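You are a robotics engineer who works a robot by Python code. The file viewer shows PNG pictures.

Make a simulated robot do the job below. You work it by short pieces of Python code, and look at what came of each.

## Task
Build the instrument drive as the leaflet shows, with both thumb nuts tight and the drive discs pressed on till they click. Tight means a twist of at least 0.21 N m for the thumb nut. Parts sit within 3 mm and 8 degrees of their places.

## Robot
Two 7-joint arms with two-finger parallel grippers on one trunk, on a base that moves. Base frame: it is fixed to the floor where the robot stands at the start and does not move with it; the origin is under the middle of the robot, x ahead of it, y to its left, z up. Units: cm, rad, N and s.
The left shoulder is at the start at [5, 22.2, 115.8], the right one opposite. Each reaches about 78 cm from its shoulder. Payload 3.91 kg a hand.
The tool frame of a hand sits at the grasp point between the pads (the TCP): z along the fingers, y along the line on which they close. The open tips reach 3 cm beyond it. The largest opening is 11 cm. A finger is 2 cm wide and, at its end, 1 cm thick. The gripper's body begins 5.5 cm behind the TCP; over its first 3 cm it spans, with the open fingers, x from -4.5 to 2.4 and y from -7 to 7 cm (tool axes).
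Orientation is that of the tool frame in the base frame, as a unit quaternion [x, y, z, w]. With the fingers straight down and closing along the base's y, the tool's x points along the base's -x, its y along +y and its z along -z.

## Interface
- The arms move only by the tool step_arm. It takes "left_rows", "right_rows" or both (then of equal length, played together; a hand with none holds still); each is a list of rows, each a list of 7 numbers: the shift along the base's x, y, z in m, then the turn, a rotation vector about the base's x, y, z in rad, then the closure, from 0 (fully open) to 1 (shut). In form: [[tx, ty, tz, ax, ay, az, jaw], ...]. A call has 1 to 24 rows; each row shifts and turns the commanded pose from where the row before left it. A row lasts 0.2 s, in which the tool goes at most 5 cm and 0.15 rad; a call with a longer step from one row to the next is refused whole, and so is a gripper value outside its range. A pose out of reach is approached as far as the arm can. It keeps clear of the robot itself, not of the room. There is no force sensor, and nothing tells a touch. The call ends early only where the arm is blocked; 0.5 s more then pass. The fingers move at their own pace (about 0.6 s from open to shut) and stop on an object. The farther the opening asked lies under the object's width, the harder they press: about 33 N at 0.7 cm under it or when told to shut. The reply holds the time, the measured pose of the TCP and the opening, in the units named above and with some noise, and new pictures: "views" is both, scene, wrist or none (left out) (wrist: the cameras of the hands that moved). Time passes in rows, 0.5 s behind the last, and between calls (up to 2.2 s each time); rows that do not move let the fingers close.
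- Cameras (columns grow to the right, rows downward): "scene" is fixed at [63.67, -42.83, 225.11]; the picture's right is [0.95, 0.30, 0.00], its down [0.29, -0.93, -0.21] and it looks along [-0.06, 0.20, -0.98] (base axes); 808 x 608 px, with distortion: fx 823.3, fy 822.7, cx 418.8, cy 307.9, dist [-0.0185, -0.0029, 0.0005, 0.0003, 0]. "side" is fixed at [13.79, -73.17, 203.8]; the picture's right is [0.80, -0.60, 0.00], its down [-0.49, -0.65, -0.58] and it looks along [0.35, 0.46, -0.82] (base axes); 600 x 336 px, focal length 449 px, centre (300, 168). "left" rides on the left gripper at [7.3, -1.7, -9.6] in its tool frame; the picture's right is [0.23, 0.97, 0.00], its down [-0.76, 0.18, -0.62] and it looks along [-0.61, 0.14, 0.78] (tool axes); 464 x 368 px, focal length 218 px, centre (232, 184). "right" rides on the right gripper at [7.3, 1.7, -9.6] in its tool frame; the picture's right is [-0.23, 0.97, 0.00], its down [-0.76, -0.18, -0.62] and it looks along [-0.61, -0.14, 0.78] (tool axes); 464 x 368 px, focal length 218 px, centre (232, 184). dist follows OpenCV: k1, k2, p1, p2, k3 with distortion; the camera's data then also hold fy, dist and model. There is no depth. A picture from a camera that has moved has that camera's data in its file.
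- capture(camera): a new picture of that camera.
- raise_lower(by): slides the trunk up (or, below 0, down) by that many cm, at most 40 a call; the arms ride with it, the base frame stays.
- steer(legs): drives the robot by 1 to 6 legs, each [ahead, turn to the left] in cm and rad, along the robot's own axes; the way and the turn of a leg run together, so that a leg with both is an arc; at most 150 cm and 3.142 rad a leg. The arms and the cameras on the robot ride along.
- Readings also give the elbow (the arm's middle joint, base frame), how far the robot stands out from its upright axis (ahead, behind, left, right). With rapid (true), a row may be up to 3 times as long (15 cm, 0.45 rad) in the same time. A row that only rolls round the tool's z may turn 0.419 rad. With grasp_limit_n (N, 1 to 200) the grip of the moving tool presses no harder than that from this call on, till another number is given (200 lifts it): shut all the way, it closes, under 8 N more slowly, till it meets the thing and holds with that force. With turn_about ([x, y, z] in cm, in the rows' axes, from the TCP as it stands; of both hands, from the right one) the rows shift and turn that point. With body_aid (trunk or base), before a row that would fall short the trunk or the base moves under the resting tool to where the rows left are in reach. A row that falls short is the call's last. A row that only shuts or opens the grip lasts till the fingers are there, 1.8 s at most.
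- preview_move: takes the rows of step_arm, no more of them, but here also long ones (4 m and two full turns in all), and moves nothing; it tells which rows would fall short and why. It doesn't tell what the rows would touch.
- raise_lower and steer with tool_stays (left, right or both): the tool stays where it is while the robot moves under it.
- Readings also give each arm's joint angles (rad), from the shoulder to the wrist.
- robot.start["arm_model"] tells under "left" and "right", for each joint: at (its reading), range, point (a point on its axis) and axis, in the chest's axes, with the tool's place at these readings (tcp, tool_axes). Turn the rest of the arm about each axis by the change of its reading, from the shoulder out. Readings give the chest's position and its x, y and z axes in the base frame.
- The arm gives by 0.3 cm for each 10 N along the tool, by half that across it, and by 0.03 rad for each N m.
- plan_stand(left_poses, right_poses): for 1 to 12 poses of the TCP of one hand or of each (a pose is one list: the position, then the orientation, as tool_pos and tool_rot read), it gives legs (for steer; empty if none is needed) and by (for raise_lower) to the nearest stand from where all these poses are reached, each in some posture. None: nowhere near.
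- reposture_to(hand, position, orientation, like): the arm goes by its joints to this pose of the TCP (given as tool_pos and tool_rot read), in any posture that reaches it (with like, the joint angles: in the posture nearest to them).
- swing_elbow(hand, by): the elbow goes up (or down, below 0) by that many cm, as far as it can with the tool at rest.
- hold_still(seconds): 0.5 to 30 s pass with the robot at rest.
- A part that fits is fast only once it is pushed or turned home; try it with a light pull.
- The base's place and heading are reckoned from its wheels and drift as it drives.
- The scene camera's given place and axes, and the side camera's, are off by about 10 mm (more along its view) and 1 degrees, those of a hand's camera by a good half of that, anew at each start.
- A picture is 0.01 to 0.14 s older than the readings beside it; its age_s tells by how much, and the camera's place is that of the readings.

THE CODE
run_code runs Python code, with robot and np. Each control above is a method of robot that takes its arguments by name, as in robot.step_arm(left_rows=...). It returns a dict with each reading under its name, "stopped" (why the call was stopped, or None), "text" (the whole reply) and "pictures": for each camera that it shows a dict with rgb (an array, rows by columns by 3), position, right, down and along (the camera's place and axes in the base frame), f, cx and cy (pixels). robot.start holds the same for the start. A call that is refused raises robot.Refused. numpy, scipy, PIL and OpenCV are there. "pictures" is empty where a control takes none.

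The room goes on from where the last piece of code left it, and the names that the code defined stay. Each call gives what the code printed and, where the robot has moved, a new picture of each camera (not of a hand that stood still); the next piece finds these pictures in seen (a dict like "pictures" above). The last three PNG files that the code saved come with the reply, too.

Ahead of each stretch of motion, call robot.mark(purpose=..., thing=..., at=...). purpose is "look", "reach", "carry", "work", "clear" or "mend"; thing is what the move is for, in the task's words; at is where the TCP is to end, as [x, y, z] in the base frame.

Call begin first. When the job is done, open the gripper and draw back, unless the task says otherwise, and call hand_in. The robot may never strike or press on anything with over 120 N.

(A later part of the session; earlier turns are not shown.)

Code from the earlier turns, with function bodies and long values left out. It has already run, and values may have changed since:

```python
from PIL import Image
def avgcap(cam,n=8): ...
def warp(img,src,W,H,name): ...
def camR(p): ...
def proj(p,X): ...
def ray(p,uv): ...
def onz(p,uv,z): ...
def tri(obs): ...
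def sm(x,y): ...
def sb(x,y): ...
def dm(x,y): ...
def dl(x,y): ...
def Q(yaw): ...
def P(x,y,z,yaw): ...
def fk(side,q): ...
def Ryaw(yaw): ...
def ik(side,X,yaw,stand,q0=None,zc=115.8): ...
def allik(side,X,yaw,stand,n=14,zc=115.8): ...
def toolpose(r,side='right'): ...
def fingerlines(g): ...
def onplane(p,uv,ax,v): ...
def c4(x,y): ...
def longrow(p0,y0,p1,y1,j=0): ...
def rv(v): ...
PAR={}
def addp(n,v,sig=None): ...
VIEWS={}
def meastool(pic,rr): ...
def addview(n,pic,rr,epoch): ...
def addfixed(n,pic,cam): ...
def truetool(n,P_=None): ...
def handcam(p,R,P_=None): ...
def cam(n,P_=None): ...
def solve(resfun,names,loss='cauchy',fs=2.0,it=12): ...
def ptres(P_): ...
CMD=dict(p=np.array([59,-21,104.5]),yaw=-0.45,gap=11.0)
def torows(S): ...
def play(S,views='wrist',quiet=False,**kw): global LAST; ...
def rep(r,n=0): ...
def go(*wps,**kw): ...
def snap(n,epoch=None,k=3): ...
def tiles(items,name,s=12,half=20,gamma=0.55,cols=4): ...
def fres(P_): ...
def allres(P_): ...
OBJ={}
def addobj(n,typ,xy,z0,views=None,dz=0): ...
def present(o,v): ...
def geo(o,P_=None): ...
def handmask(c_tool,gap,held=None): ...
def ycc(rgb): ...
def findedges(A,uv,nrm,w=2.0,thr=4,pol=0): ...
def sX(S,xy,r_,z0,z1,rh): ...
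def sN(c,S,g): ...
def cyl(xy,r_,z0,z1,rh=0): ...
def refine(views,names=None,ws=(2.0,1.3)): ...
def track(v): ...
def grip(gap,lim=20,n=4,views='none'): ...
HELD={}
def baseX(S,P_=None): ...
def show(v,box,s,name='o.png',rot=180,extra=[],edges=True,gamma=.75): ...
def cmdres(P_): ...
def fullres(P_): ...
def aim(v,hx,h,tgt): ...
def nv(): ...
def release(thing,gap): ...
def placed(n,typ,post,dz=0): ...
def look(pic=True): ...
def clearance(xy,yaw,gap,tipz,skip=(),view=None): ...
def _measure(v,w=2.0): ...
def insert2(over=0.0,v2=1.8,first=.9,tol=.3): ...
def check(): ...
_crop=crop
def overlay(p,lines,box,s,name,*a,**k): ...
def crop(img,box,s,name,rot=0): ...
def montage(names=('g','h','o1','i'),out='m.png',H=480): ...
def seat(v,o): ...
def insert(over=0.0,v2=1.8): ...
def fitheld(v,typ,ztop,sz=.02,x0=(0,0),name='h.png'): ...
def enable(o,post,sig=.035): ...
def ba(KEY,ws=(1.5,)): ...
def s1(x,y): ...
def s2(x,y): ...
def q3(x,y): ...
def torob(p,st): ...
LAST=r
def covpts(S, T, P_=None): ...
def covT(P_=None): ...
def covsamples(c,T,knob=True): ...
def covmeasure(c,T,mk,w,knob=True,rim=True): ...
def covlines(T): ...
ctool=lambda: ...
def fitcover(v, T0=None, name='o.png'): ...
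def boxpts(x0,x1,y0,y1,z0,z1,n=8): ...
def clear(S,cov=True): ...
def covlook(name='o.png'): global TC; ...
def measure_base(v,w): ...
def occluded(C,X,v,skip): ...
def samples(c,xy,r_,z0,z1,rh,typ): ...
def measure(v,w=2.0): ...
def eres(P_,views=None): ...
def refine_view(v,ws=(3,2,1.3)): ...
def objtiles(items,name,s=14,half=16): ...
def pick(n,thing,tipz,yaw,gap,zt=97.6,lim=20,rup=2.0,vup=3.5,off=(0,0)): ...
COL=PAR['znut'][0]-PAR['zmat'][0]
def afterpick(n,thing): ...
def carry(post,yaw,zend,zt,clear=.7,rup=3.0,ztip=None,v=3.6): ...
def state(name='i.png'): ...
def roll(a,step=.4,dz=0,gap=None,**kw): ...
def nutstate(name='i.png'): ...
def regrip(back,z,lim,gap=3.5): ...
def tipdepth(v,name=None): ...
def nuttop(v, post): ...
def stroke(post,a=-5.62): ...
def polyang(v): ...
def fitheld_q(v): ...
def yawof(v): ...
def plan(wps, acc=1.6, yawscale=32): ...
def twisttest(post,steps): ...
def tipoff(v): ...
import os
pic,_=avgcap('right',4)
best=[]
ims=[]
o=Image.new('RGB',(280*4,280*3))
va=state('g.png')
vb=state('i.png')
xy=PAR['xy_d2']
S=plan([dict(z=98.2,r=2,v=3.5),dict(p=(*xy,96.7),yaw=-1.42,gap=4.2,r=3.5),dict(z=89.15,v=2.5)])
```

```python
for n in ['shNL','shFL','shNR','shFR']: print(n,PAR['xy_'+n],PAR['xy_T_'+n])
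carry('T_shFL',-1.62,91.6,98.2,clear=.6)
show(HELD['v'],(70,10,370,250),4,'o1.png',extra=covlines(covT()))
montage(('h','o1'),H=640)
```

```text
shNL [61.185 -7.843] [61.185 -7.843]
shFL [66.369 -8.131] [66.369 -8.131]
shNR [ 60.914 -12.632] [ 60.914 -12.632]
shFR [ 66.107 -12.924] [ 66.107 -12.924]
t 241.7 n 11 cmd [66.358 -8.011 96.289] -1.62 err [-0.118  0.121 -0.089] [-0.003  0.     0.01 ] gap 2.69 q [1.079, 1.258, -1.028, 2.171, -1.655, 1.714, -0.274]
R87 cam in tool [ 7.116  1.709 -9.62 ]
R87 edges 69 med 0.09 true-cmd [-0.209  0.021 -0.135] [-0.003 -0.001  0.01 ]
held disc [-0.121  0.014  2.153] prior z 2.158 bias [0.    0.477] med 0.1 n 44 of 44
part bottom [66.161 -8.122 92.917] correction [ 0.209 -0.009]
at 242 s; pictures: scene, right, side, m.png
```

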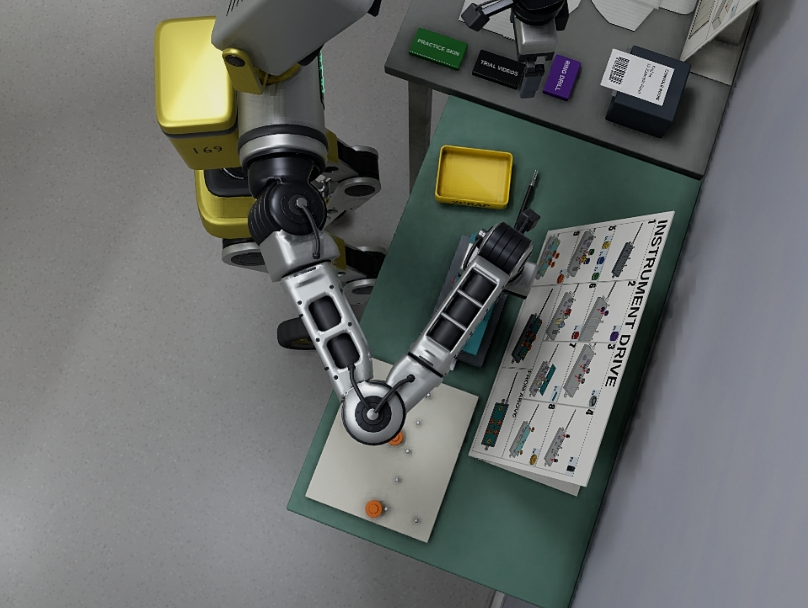

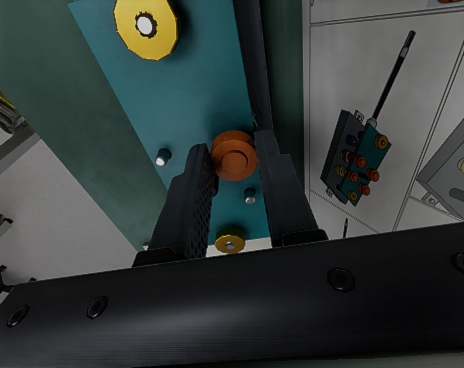

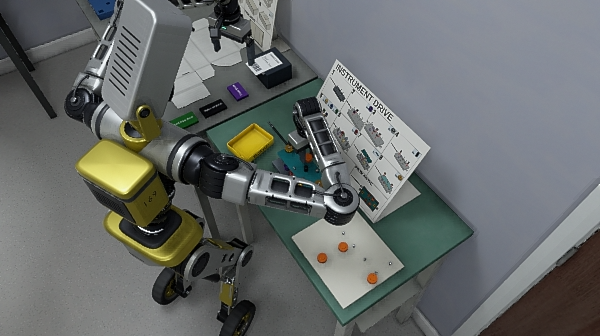

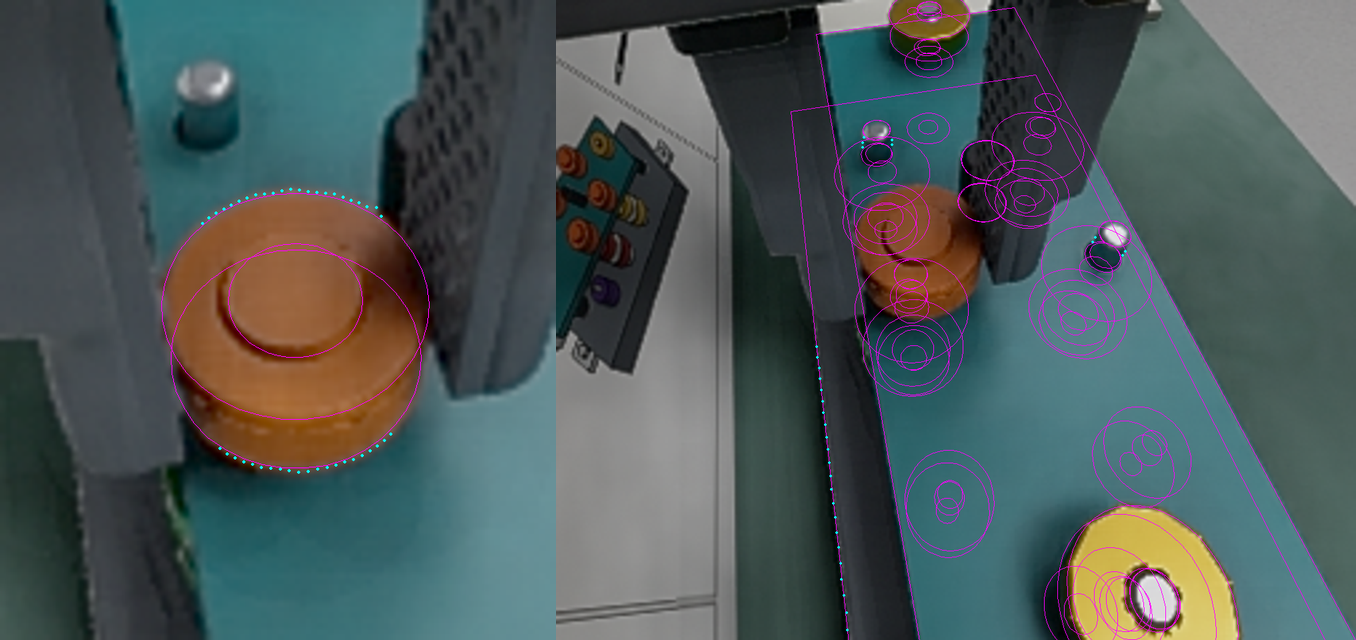

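```python
def zoomset(v,names,out='k.png',half=22,s=8):
    c=cam(v); ims=[]
    for n in names:
        g=geo(n); u=proj(c,np.r_[g[0],g[3]-.3][None])[0].round().astype(int)
        h_=half*2 if n=='P_nutL' else half
        L=cyl(*g)
        overlay(c,L,(u[0]-h_,u[1]-h_,u[0]+h_,u[1]+h_),s*half//h_,'a.bmp',180,.7)
        ims.append(Image.open('a.bmp').copy())
    o=Image.new('RGB',(sum(i.width for i in ims),max(i.height for i in ims))); x=0
    for i in ims: o.paste(i,(x,0)); x+=i.width
    o.save(out)
zoomset(HELD['v'],['T_shNL','T_shFR','T_studL','P_nutR'])
```

```text
at 242 s; pictures: k.png
```

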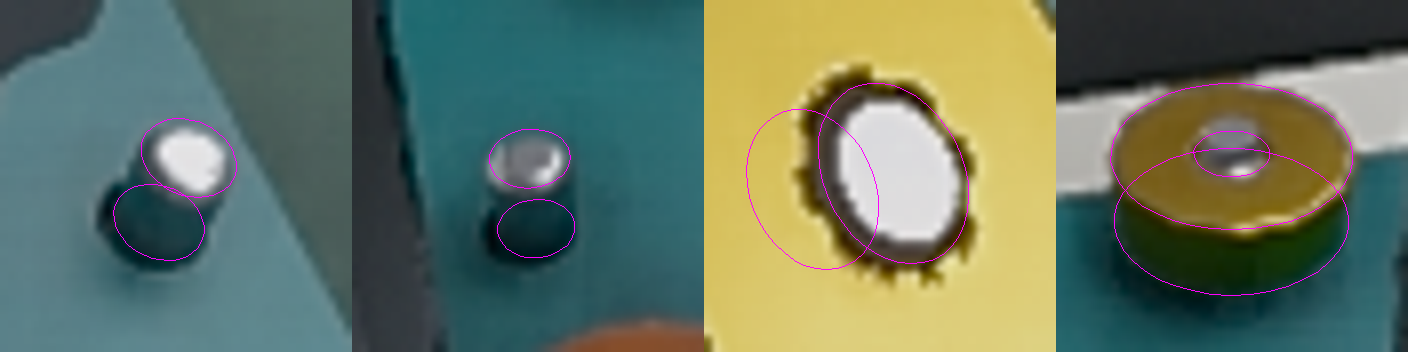

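```python
HELD['zend']=91.45
insert(0.0,v2=.6)
print('true-cmd',track(list(VIEWS)[-1]))
show(list(VIEWS)[-1],(130,60,330,230),5,'o1.png',extra=covlines(covT()))
montage(('i','o1'),H=640)
```

```text
t 242.8 n 3 cmd [66.504 -8.014 94.822] -1.62 err [-0.114 -0.076 -0.032] [-0.003 -0.008  0.012] gap 2.69 q [1.049, 1.26, -1.044, 2.166, -1.691, 1.679, -0.284]
R88 cam in tool [ 7.3    1.744 -9.675]
R88 edges 67 med 0.08 true-cmd [-0.18  -0.041 -0.039] [-0.003 -0.008  0.012]
held disc [-0.123  0.016  2.149] prior z 2.153 bias [0.    0.292] med 0.14 n 44 of 44
part bottom [66.36  -8.189 91.55 ] correction [0.009 0.059]
want bottom 91.45
true-cmd (array([-0.18 , -0.041, -0.039]), array([-0.003, -0.008,  0.012]))
at 243 s; pictures: scene, right, side, m.png
```

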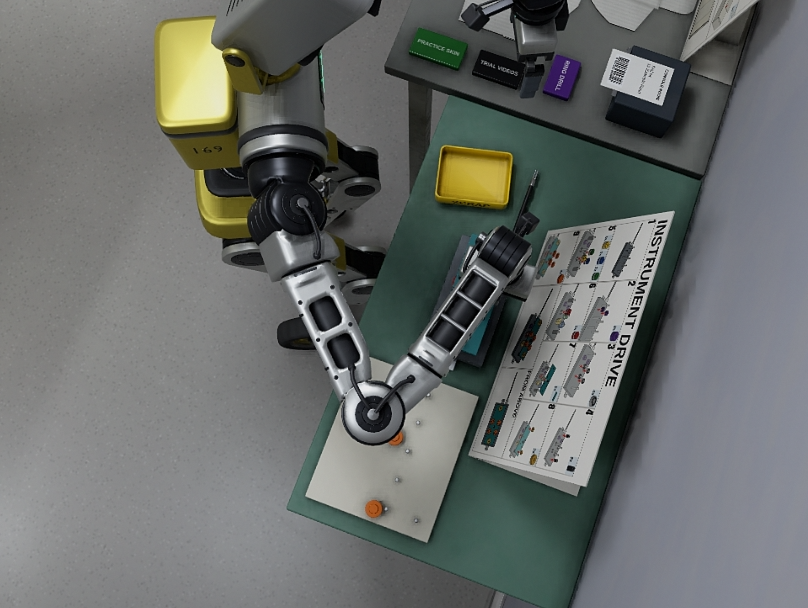

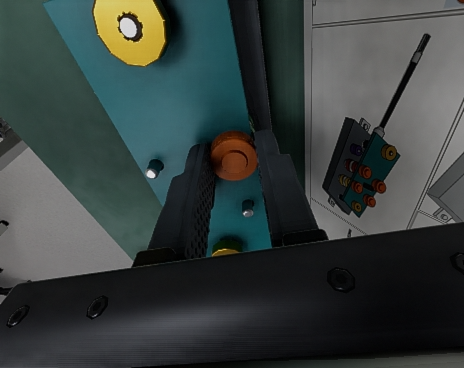

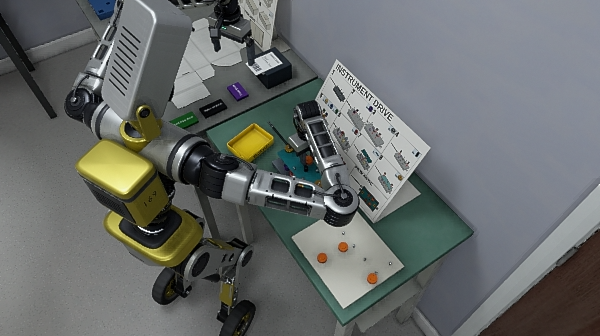

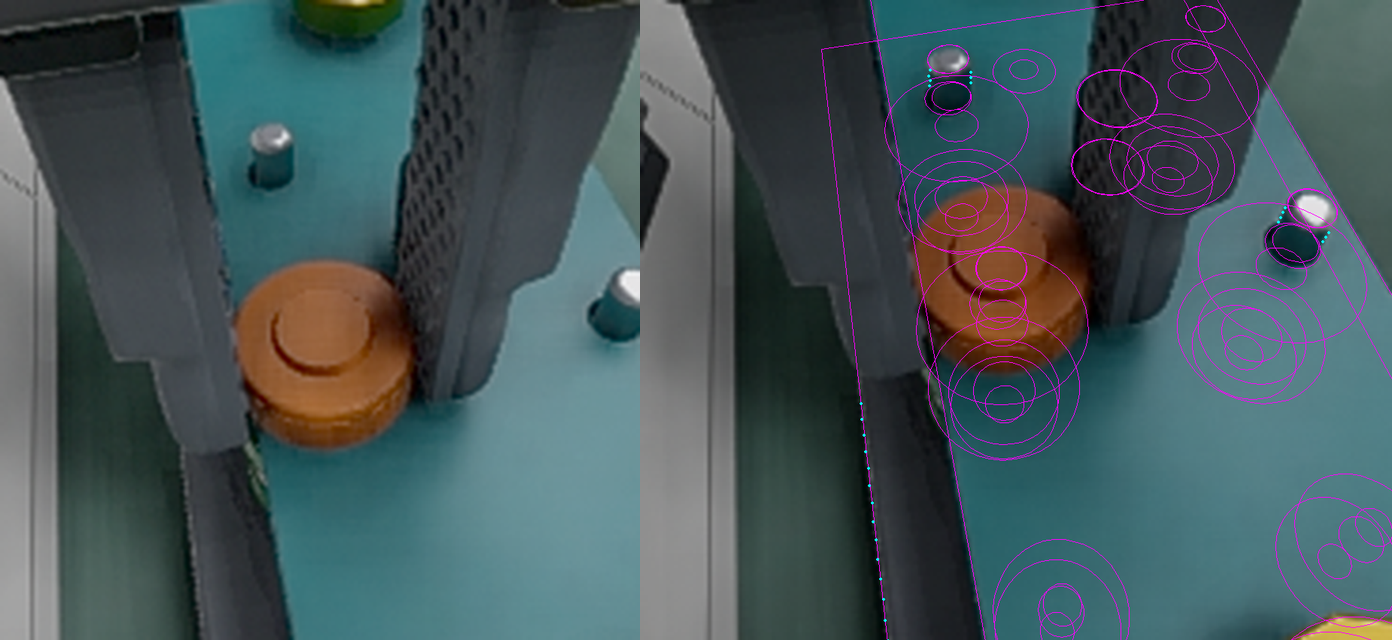

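```python
def tops(v,verbose=False):
    # refine a wrist view with the flat bright ends of the studs and the free shafts
    V=VIEWS[v]; mk=handmask(handcam(np.zeros(3),np.eye(3)),V['gap'],V.get('held')); th=np.radians(np.arange(0,360,15))
    for w in (2.0,1.3):
        c=cam(v); A=ycc(c['rgb']); H,W=A.shape[:2]; F=[]
        for o in ['T_studL','T_studR','T_shNL','T_shFL','T_shNR','T_shFR']:
            if o in USED: continue
            g=geo(o); g=(g[0],.29,g[2],g[3],0)
            if (np.r_[g[0],g[3]]-c['position'])@c['along']<4: continue
            S=np.c_[th,1+0*th,0*th,0*th]; X,uv,n=sN(c,S,g)
            if uv.min()<5 or uv[:,0].max()>W-5 or uv[:,1].max()>H-5 or mk[uv[:,1].astype(int),uv[:,0].astype(int)].any(): continue
            u=uv.mean(0).astype(int)
            if c['rgb'][u[1],u[0]].mean()<150: continue
            m,gd,_=findedges(A,uv,n,w,thr=6,pol=-1)
            if gd.sum()>18: F.append((o,S[gd],m[gd],n[gd],g))
        def f(P_):
            c_=cam(v,P_); out=[eres(P_,[v])]
            for o,S,m,n,g in F:
                e=((proj(c_,sX(S,*g))-m)*n).sum(1); out.append((e-e.mean())/.5)
            return np.concatenate(out)
        sd=solve(f,['v_'+v],fs=1.0,it=6); measure(v,1.3)
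    print(v,'tops',[x[0] for x in F],'true-cmd',*track(v))
USED={'T_shFL'}
def discz(v):
    tops(v); x=HELD['x']; h2=fitheld(v,'disc',x[2],sz=.1,x0=x[:2],name=None); d,b=aim(v,h2,HELD['h'],PAR['xy_'+HELD['post']]); return b[2],h2[2],truetool(v)[0][2]
print(discz('R87')); print(discz('R88'))
robot.mark(purpose='work',thing='drive disc',at=[*map(float,CMD['p']+[0,0,-.75])])
go(dict(d=(0,0,-.75),v=.4),views='none')
vp=state('g.png'); print(discz(vp))
montage(('i','g'),H=640)
```

```text
R87 tops ['T_studL'] true-cmd [-0.199  0.014 -0.149] [-0.003  0.     0.009]
held disc [-0.077  0.019  2.081] prior z 2.153 bias [0.    0.317] med 0.07 n 44 of 44
part bottom [66.174 -8.087 92.976] correction [ 0.196 -0.044]
(np.float64(92.9755566745451), np.float64(2.0806658307678143), np.float64(96.1401153343828))
R88 tops ['T_studL', 'T_shNL'] true-cmd [-0.157 -0.039 -0.041] [-0.004 -0.006  0.011]
held disc [-0.086  0.019  2.088] prior z 2.153 bias [0.    0.159] med 0.13 n 44 of 44
part bottom [66.38  -8.152 91.609] correction [-0.011  0.021]
(np.float64(91.60881525761081), np.float64(2.088350762812912), np.float64(94.78084859819174))
t 243.3 n 2 cmd [66.504 -8.014 94.072] -1.62 err [-0.134 -0.076  0.698] [-0.005 -0.013  0.01 ] gap 2.65 q [1.045, 1.26, -1.044, 2.164, -1.698, 1.676, -0.286]
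R89 cam in tool [ 7.398  1.651 -9.669]
R89 edges 67 med 0.06 true-cmd [-0.197 -0.035  0.691] [-0.005 -0.012  0.012]
R89 tops ['T_studL', 'T_shNL'] true-cmd [-0.177 -0.035  0.692] [-0.005 -0.01   0.011]
held disc [-0.118  0.021  2.109] prior z 2.153 bias [0.    0.226] med 0.1 n 44 of 44
part bottom [66.375 -8.185 91.572] correction [-0.006  0.054]
(np.float64(91.57203128242213), np.float64(2.109089907796828), np.float64(94.76426874457027))
at 243 s; pictures: scene, side, m.png
```

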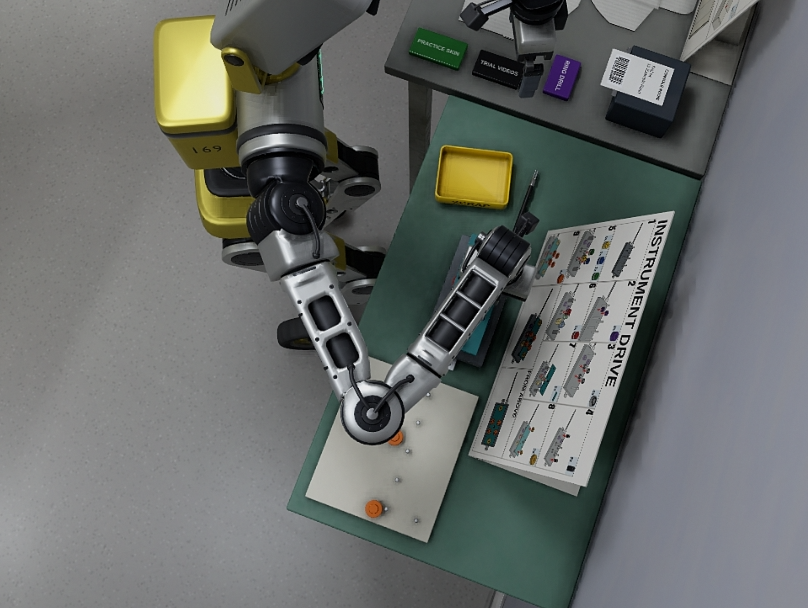

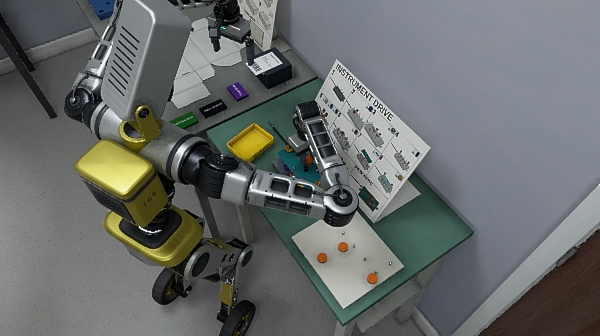

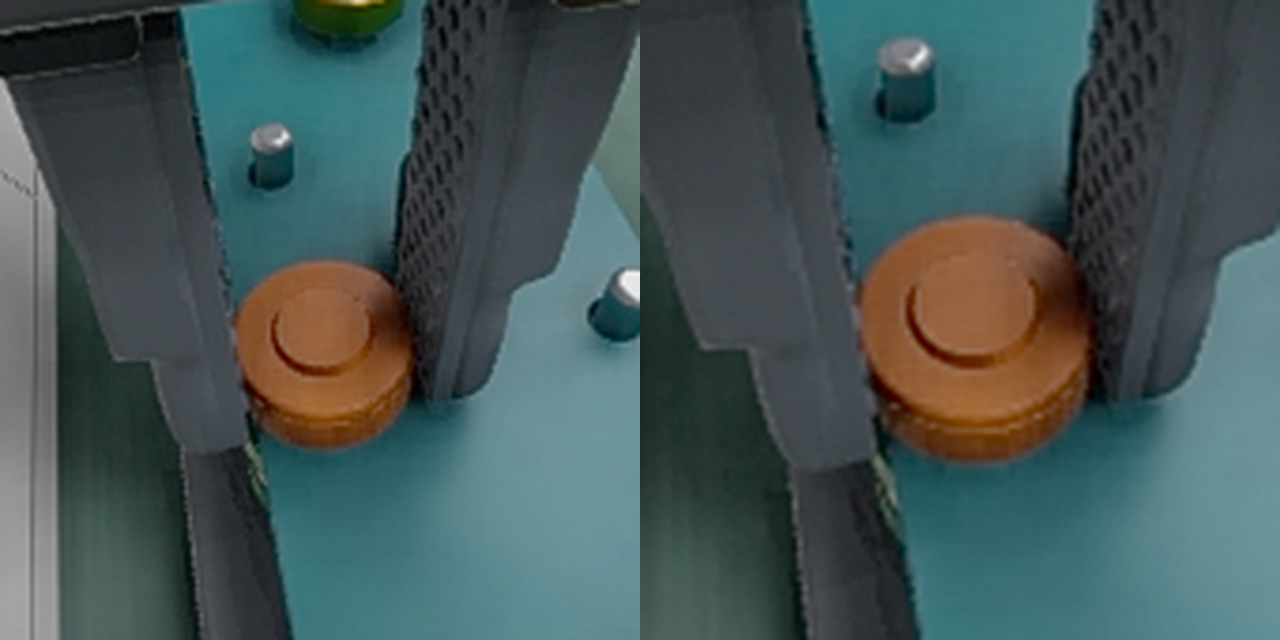

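```python
robot.mark(purpose='work',thing='drive disc',at=[*map(float,CMD['p'][:2]),95.14])
go(dict(z=95.14,v=.5),views='none')
vq=state('i.png'); print(discz(vq))
montage(('g','i'),H=640)
```

```text
t 244.2 n 3 cmd [66.504 -8.014 95.14 ] -1.62 err [-0.134 -0.076 -0.37 ] [-0.004 -0.01   0.01 ] gap 2.66 q [1.047, 1.262, -1.042, 2.171, -1.693, 1.679, -0.281]
R90 cam in tool [ 7.352  1.745 -9.663]
R90 edges 66 med 0.08 true-cmd [-0.192 -0.039 -0.38 ] [-0.004 -0.009  0.011]
R90 tops ['T_studL', 'T_shNL'] true-cmd [-0.171 -0.04  -0.375] [-0.004 -0.007  0.01 ]
held disc [-0.117  0.021  2.112] prior z 2.153 bias [0.    0.231] med 0.08 n 44 of 44
part bottom [66.371 -8.184 91.57 ] correction [-0.002  0.054]
(np.float64(91.56970358080578), np.float64(2.1116780672234783), np.float64(94.76485771766517))
at 244 s; pictures: scene, side, m.png
```

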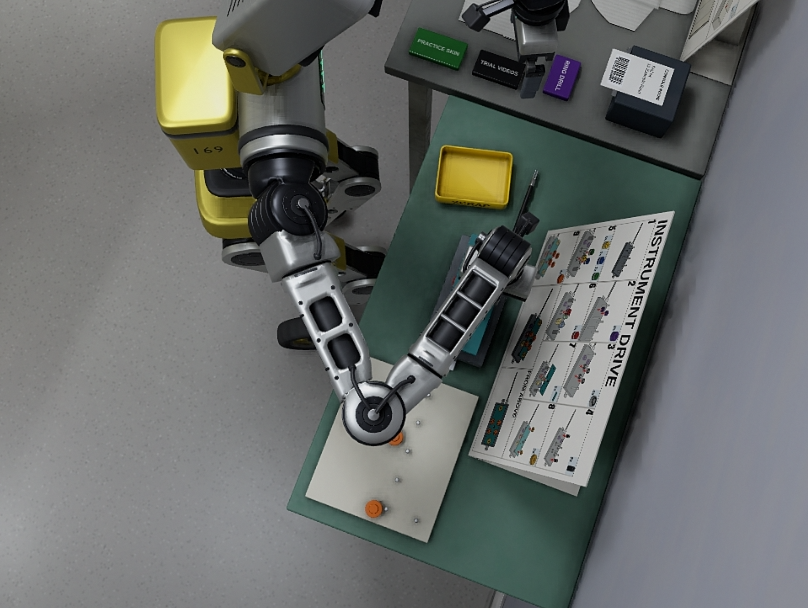

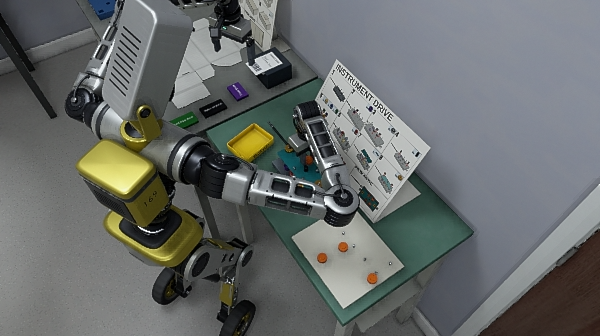

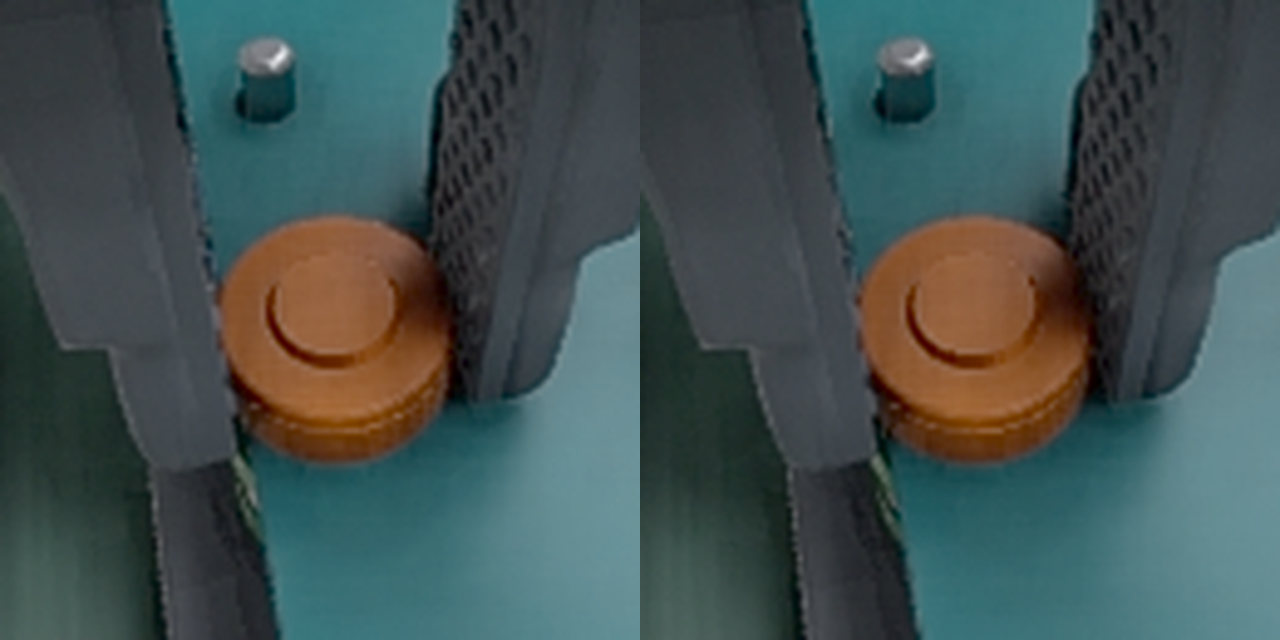

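```python
release('drive disc',3.8)
addobj('P_dFL','disc',PAR['xy_shFL'],'zcov',views=len(VIEWS),dz=.11); OBJ['P_dFL']['nofit']=True; OBJ['T_shFL']['nofit']=True
print([(y,clearance(PAR['xy_d3'],y,4.2,86.15,['d3'])) for y in (-1.4,-1.3,-1.2)])
pick('d3','drive disc',86.2,-1.28,4.2,zt=98.2,lim=200,rup=2.0,off=np.array([.08,-.05]))
show(HELD['v0'],(70,10,370,250),4,'o1.png')
montage(('g','o1'),H=640)
```

```text
[(-1.4, (np.float64(0.7), 'g2')), (-1.3, (np.float64(0.93), 'g2')), (-1.2, (np.float64(1.02), 'g1'))]
t 248.0 n 14 cmd [ 58.081 -35.635  89.2  ] -1.28 err [-0.191 -0.035 -0.13 ] [-0.003 -0.008  0.003] gap 2.68 q [1.018, 2.159, -1.576, 2.089, -1.536, 1.009, -1.555]
R91 cam in tool [ 7.146  1.655 -9.827]
R91 edges 115 med 0.07 true-cmd [-0.298 -0.132 -0.035] [-0.003 -0.006  0.004]
held disc [0.159 0.029 2.181] prior z 2.179 bias [ 0.    -0.063] med 0.06 n 44 of 44
at 248 s; pictures: scene, right, side, m.png
```

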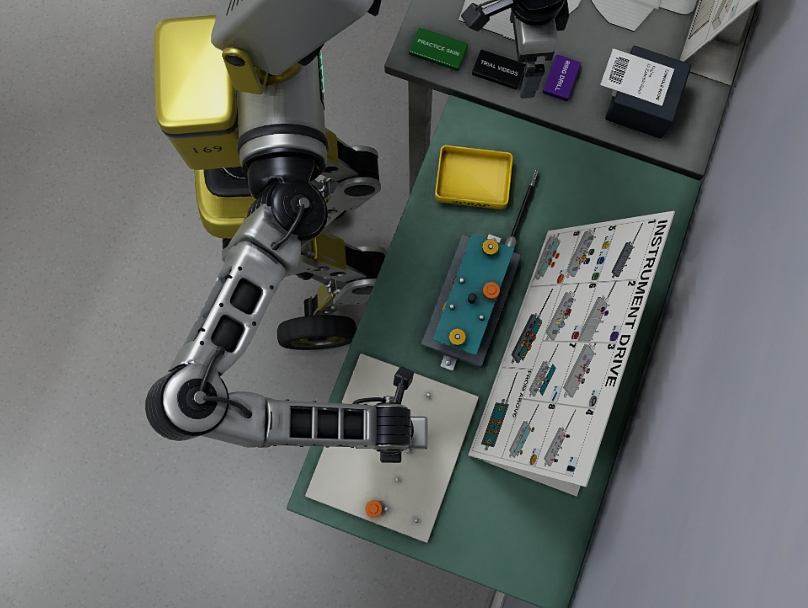

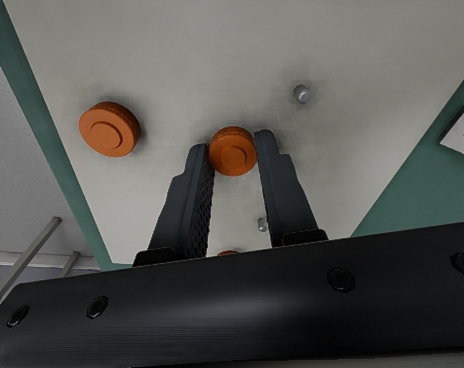

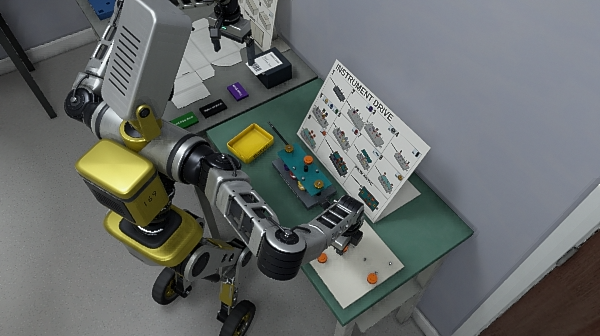

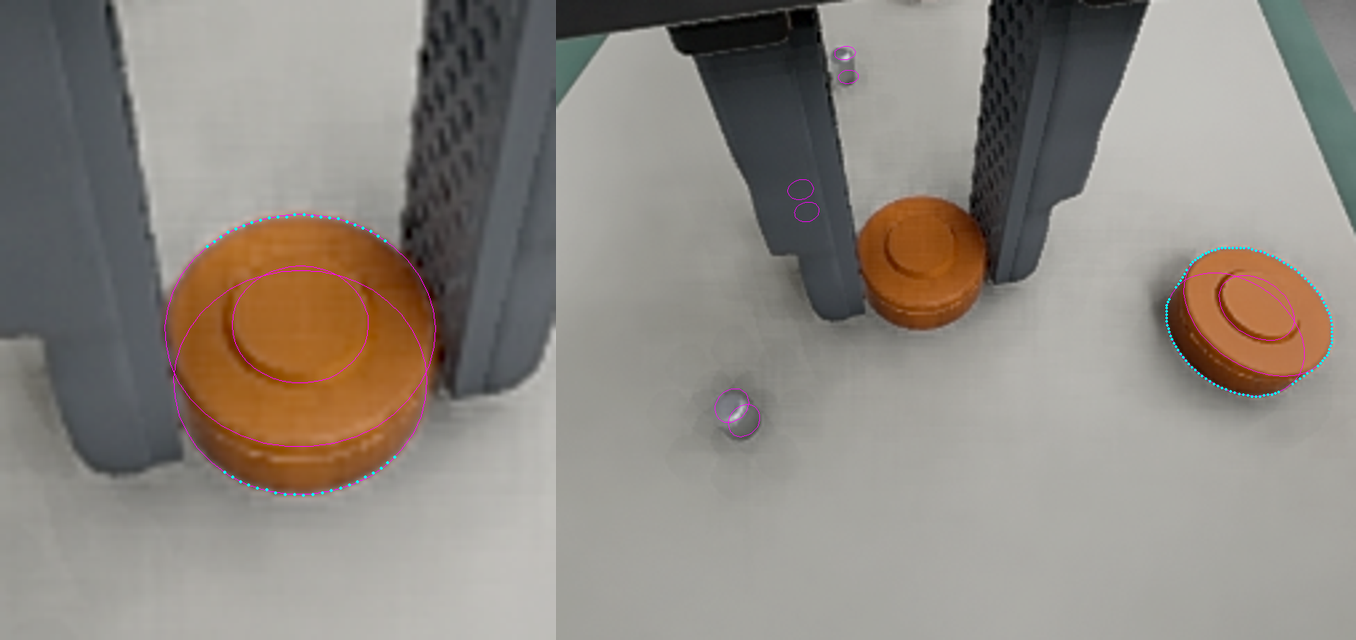

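```python
def carryd(post,yaw=-1.62,zt=98.2,clear=.6,off=(.14,0),v=3.6):
    xy=PAR['xy_'+post]+off; below=HELD['x'][2]+HELD['h']; ztip=geo(post)[3]
    xy=xy-(Ryaw(yaw)@np.r_[HELD['x'][:2],0])[:2]
    robot.mark(purpose='carry',thing='drive disc',at=[*map(float,xy),float(91.54+below)])
    zh=ztip+clear+below
    S=plan([dict(z=zt-1,r=3.0,v=2.5),dict(p=(*(xy+.35*(CMD['p'][:2]-xy)),zt),yaw=yaw+.35*(CMD['yaw']-yaw),r=3,v=v),dict(p=(*xy,zt),yaw=yaw,r=min(2.5,zt-zh),v=v),dict(z=zh,v=2.0)],acc=1.2)
    pv=robot.preview_move(right_rows=torows(S)[:24])['text']; print(pv); assert pv.startswith('every')
    play(S)
    assert LAST['right_finger_gap']>1.5,'lost it'
    USED.add(post); HELD.update(post=post,zend=91.54,ztip=ztip); look(pic=False); tops(HELD['v'])
    HELD['d'],HELD['b']=aim(HELD['v'],HELD['x'],HELD['h'],PAR['xy_'+post])
carryd('T_shNL')
show(HELD['v'],(70,10,370,250),4,'o1.png',extra=covlines(covT()))
montage(('h','o1'),H=640)
zoomset(HELD['v'],['T_shNR','T_studL','P_dFL','P_nutR'])
```

```text
every row is in reach
t 251.1 n 13 cmd [61.289 -8.    96.315] -1.62 err [-0.199 -0.04  -0.125] [ 0.003 -0.003  0.01 ] gap 2.67 q [0.949, 1.326, -0.922, 2.37, -1.641, 1.696, -0.148]
R92 cam in tool [ 7.062  1.75  -9.735]
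R92 edges 95 med 0.12 true-cmd [-0.273 -0.182 -0.08 ] [ 0.003 -0.003  0.009]
held disc [0.161 0.029 2.18 ] prior z 2.179 bias [0.    0.188] med 0.06 n 44 of 44
part bottom [61.06  -8.013 92.97 ] correction [0.126 0.17 ]
R92 tops [] true-cmd [-0.273 -0.182 -0.081] [ 0.003 -0.003  0.009]
part bottom [61.06  -8.013 92.97 ] correction [0.126 0.17 ]
at 251 s; pictures: scene, right, side, m.png, k.png
```

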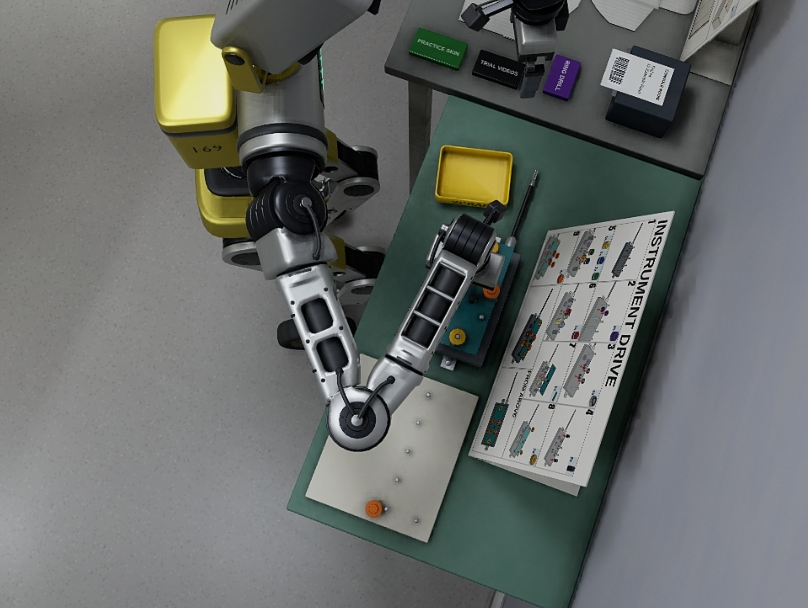

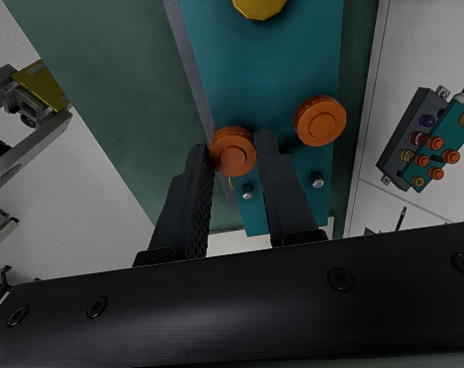

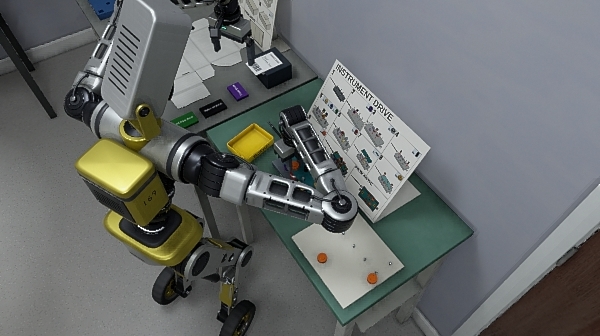

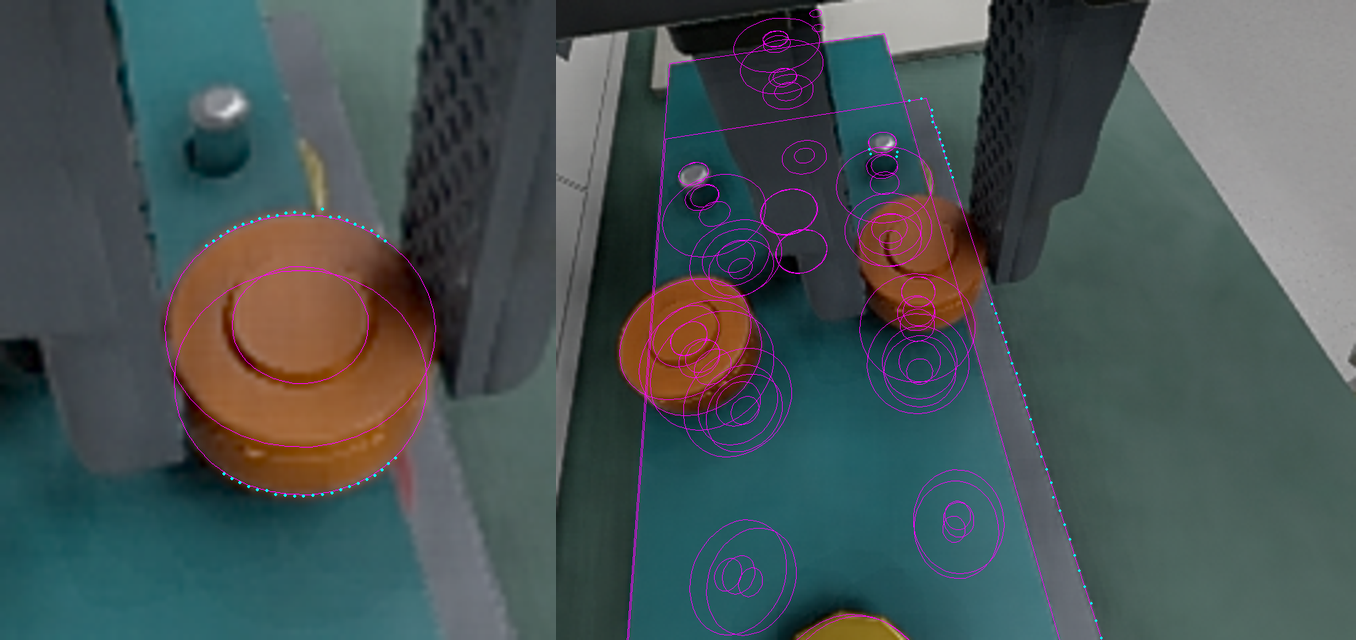

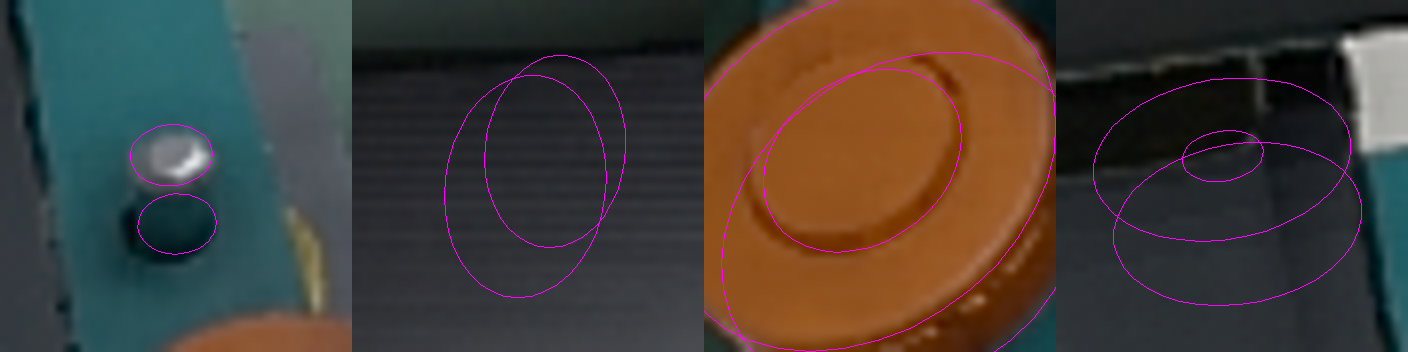

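```python
OBJ['P_dFL']['nofit']=False
v=HELD['v']; refine_view(v); HELD['d'],HELD['b']=aim(v,HELD['x'],HELD['h'],PAR['xy_T_shNL'])
def seatdisc():
    e=track(HELD['v'])[0]
    d,b=HELD['d']+.2*e[:2],HELD['b']; z0=CMD['p'][2]; zs=z0-(b[2]-91.54); xy=CMD['p'][:2]+d
    zin=z0-(b[2]-HELD['ztip']); assert np.linalg.norm(d)<.35
    go(dict(p=(*xy,max(zin+.3,z0-.5)),v=.5),dict(z=zin-.6,v=.55),dict(z=zs-.1,v=.6),views='none')
    v1=state('g.png'); z1=discz(v1); assert z1[0]<91.85,('not on',z1)
    robot.mark(purpose='work',thing='drive disc',at=[*map(float,xy),float(zs-.85)])
    go(dict(z=zs-.85,v=.4),views='none')
    v2=state('h.png'); z2=discz(v2)
    zp=z2[2]+.37
    robot.mark(purpose='work',thing='drive disc',at=[*map(float,xy),float(zp)])
    go(dict(z=zp,v=.5),views='none')
    v3=state('i.png'); z3=discz(v3)
    print('slid',np.round(z1,3),'pressed',np.round(z2,3),'pulled',np.round(z3,3),'RISE',round(z3[2]-z2[2],3))
    montage(('g','h','i'),H=480)
seatdisc()
```

```text
R92 edges 197 med 0.14 true-cmd [-0.271 -0.156 -0.13 ] [ 0.003 -0.002  0.009]
part bottom [61.058 -7.988 92.921] correction [0.127 0.144]
t 252.0 n 3 cmd [61.361 -7.887 94.834] -1.62 err [-0.131  0.027  0.126] [ 0.003 -0.003  0.01 ] gap 2.67 q [0.916, 1.319, -0.944, 2.361, -1.688, 1.667, -0.154]
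R93 cam in tool [ 7.081  1.739 -9.655]
R93 edges 192 med 0.15 true-cmd [-0.218 -0.117 -0.037] [ 0.002 -0.001  0.009]
R93 tops [] true-cmd [-0.218 -0.117 -0.037] [ 0.002 -0.001  0.009]
held disc [0.153 0.025 2.178] prior z 2.18 bias [0.    0.136] med 0.09 n 44 of 44
part bottom [61.178 -7.846 91.535] correction [0.007 0.002]
t 252.7 n 2 cmd [61.361 -7.887 94.084] -1.62 err [-0.151  0.037  0.866] [ 0.003 -0.009  0.004] gap 2.68 q [0.913, 1.318, -0.944, 2.361, -1.698, 1.665, -0.147]
R94 cam in tool [ 7.092  1.744 -9.644]
R94 edges 190 med 0.17 true-cmd [-0.231 -0.11   0.707] [ 0.001 -0.007  0.002]
R94 tops [] true-cmd [-0.231 -0.11   0.707] [ 0.001 -0.007  0.002]
held disc [0.154 0.023 2.164] prior z 2.18 bias [0.    0.095] med 0.1 n 44 of 44
part bottom [61.183 -7.842 91.543] correction [ 0.002 -0.002]
t 253.5 n 3 cmd [61.361 -7.887 95.16 ] -1.62 err [-0.141  0.037 -0.21 ] [-0.    -0.006  0.001] gap 2.68 q [0.918, 1.314, -0.942, 2.367, -1.691, 1.676, -0.14]
R95 cam in tool [ 7.09   1.726 -9.649]
R95 edges 191 med 0.16 true-cmd [-0.221 -0.104 -0.377] [-0.001 -0.004  0.001]
R95 tops [] true-cmd [-0.221 -0.104 -0.377] [-0.001 -0.004  0.001]
held disc [0.155 0.023 2.162] prior z 2.18 bias [0.    0.085] med 0.09 n 44 of 44
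part bottom [61.184 -7.842 91.537] correction [ 0.001 -0.001]
slid [91.535  2.178 94.797] pressed [91.543  2.164 94.79 ] pulled [91.537  2.162 94.784] RISE -0.007
at 253 s; pictures: scene, right, side, m.png
```

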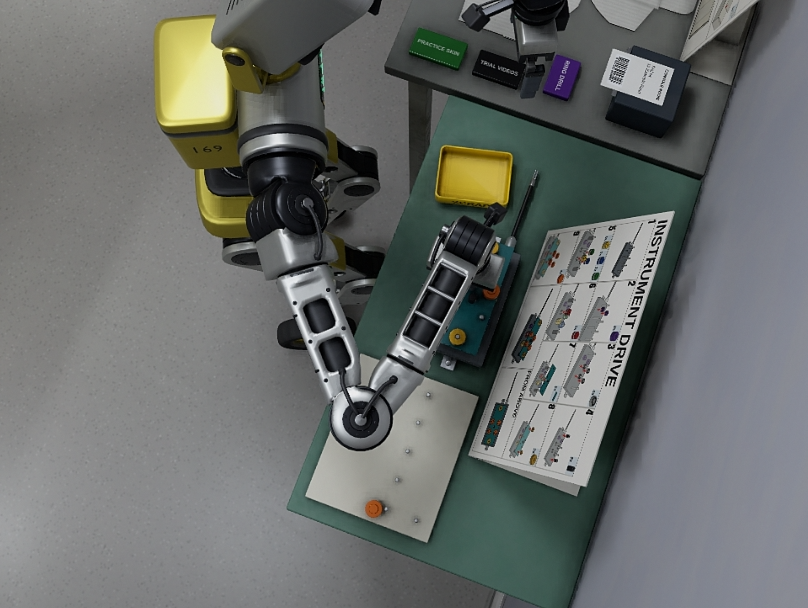

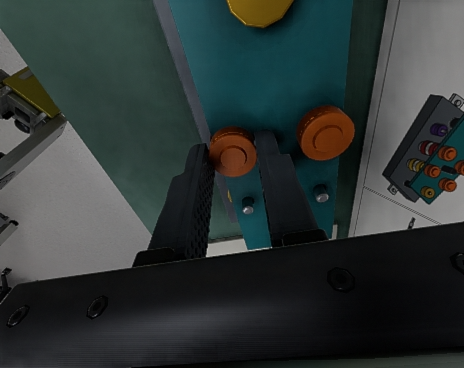

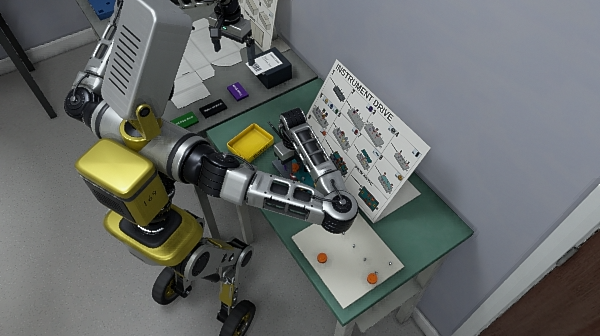

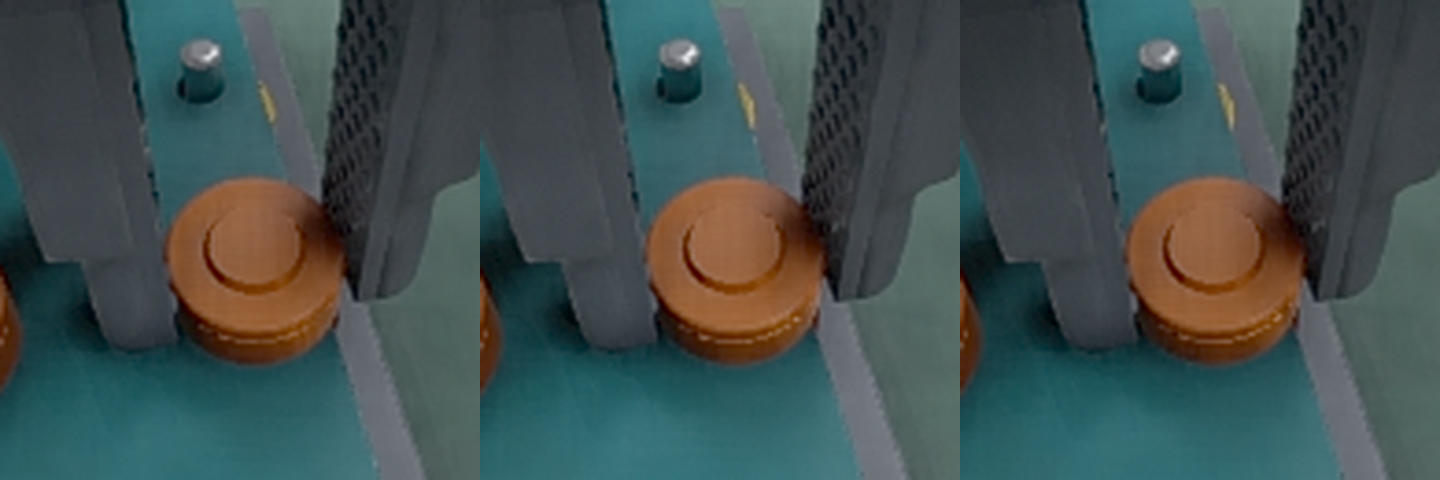

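```python
print([ (j['range']) for j in robot.start['arm_model']['right']['joints']] if 'joints' in robot.start['arm_model']['right'] else robot.start['arm_model']['right'])
for n,yaw in (('d1',-1.62),('d4',-2.5)):
    xy=PAR['xy_'+n]
    print(n,clearance(xy,yaw,4.2,86.15,[n]))
    S=plan([dict(z=98.2,r=2,v=3.5),dict(p=(*xy,96.7),yaw=yaw,gap=4.2,r=3.5),dict(z=89.2,v=2.5)])
    print(len(S),clear(S,False)); print(robot.preview_move(right_rows=torows(S)[:24])['text'])
```

```text
{'at': [-0.19827, 2.24083, 0.53128, 1.90136, -0.86725, 1.58057, -2.55708], 'range': [[-1.15192, 2.96706], [-0.40143, 2.56563], [-2.56563, 2.56563], [0.03491, 2.51327], [-2.86234, 2.86234], [-2.00713, 2.00713], [-3.00197, 3.00197]], 'point': [[5.0, -15.78, 0.0], [5.0, -22.22, 0.0], [6.09, -29.22, 5.44], [10.49, -44.92, 18.56], [19.0, -41.11, 19.95], [35.33, -30.3, 20.14], [35.33, -30.3, 14.64]], 'axis': [[0.0, -1.0, 0.0], [-0.9804, 0.0, 0.1969], [0.1223, -0.7838, 0.6088], [-0.3637, 0.5354, 0.7623], [0.8337, 0.5521, 0.0101], [-0.5521, 0.8338, -0.0004], [0.0004, -0.0002, -1.0]], 'slides': [False, False, False, False, False, False, False], 'tcp': [35.34, -30.3, 1.14], 'tool_axes': [[-1.0, -0.0003, -0.0004], [-0.0003, 1.0, -0.0002], [0.0004, -0.0002, -1.0]]}
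d1 (np.float64(6.34), 'g2')
12 [10.9 99.  22.4]
every row is in reach
d4 (np.float64(1.31), 'g4')
15 [10.9 99.  22.4]
every row is in reach
at 253 s; pictures: scene, side
```

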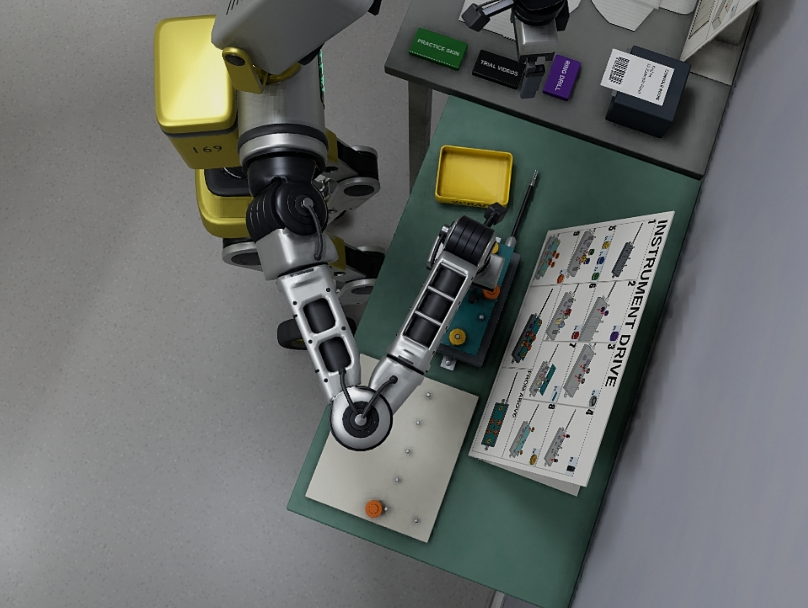

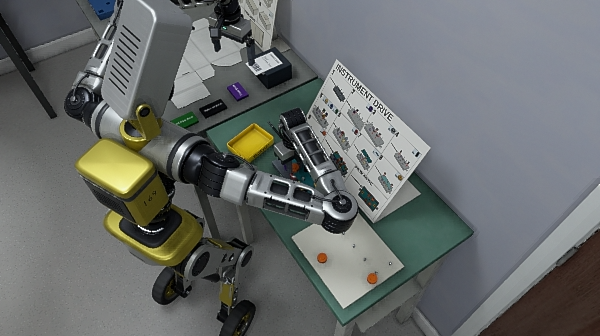

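```python
release('drive disc',3.8)
addobj('P_dNL','disc',PAR['xy_shNL'],'zcov',views=len(VIEWS),dz=.11); OBJ['T_shNL']['nofit']=True
pick('d4','drive disc',86.2,-2.5,4.2,zt=98.2,lim=200,rup=2.0,off=np.array([.15,.03]))
show(HELD['v0'],(70,10,370,250),4,'o1.png')
montage(('g','o1'),H=640)
```

```text
t 257.7 n 16 cmd [ 58.39  -47.719  89.2  ] -2.5 err [-0.18  -0.031 -0.17 ] [-0.005 -0.004  0.004] gap 2.68 q [1.052, 2.14, -1.662, 1.663, -1.316, 1.025, -0.813]
R96 cam in tool [ 7.349  1.74  -9.739]
R96 edges 46 med 0.05 true-cmd [-0.167 -0.01  -0.033] [-0.004 -0.002  0.003]
held disc [0.025 0.025 2.181] prior z 2.181 bias [-0.     0.152] med 0.04 n 40 of 44
at 258 s; pictures: scene, right, side, m.png
```

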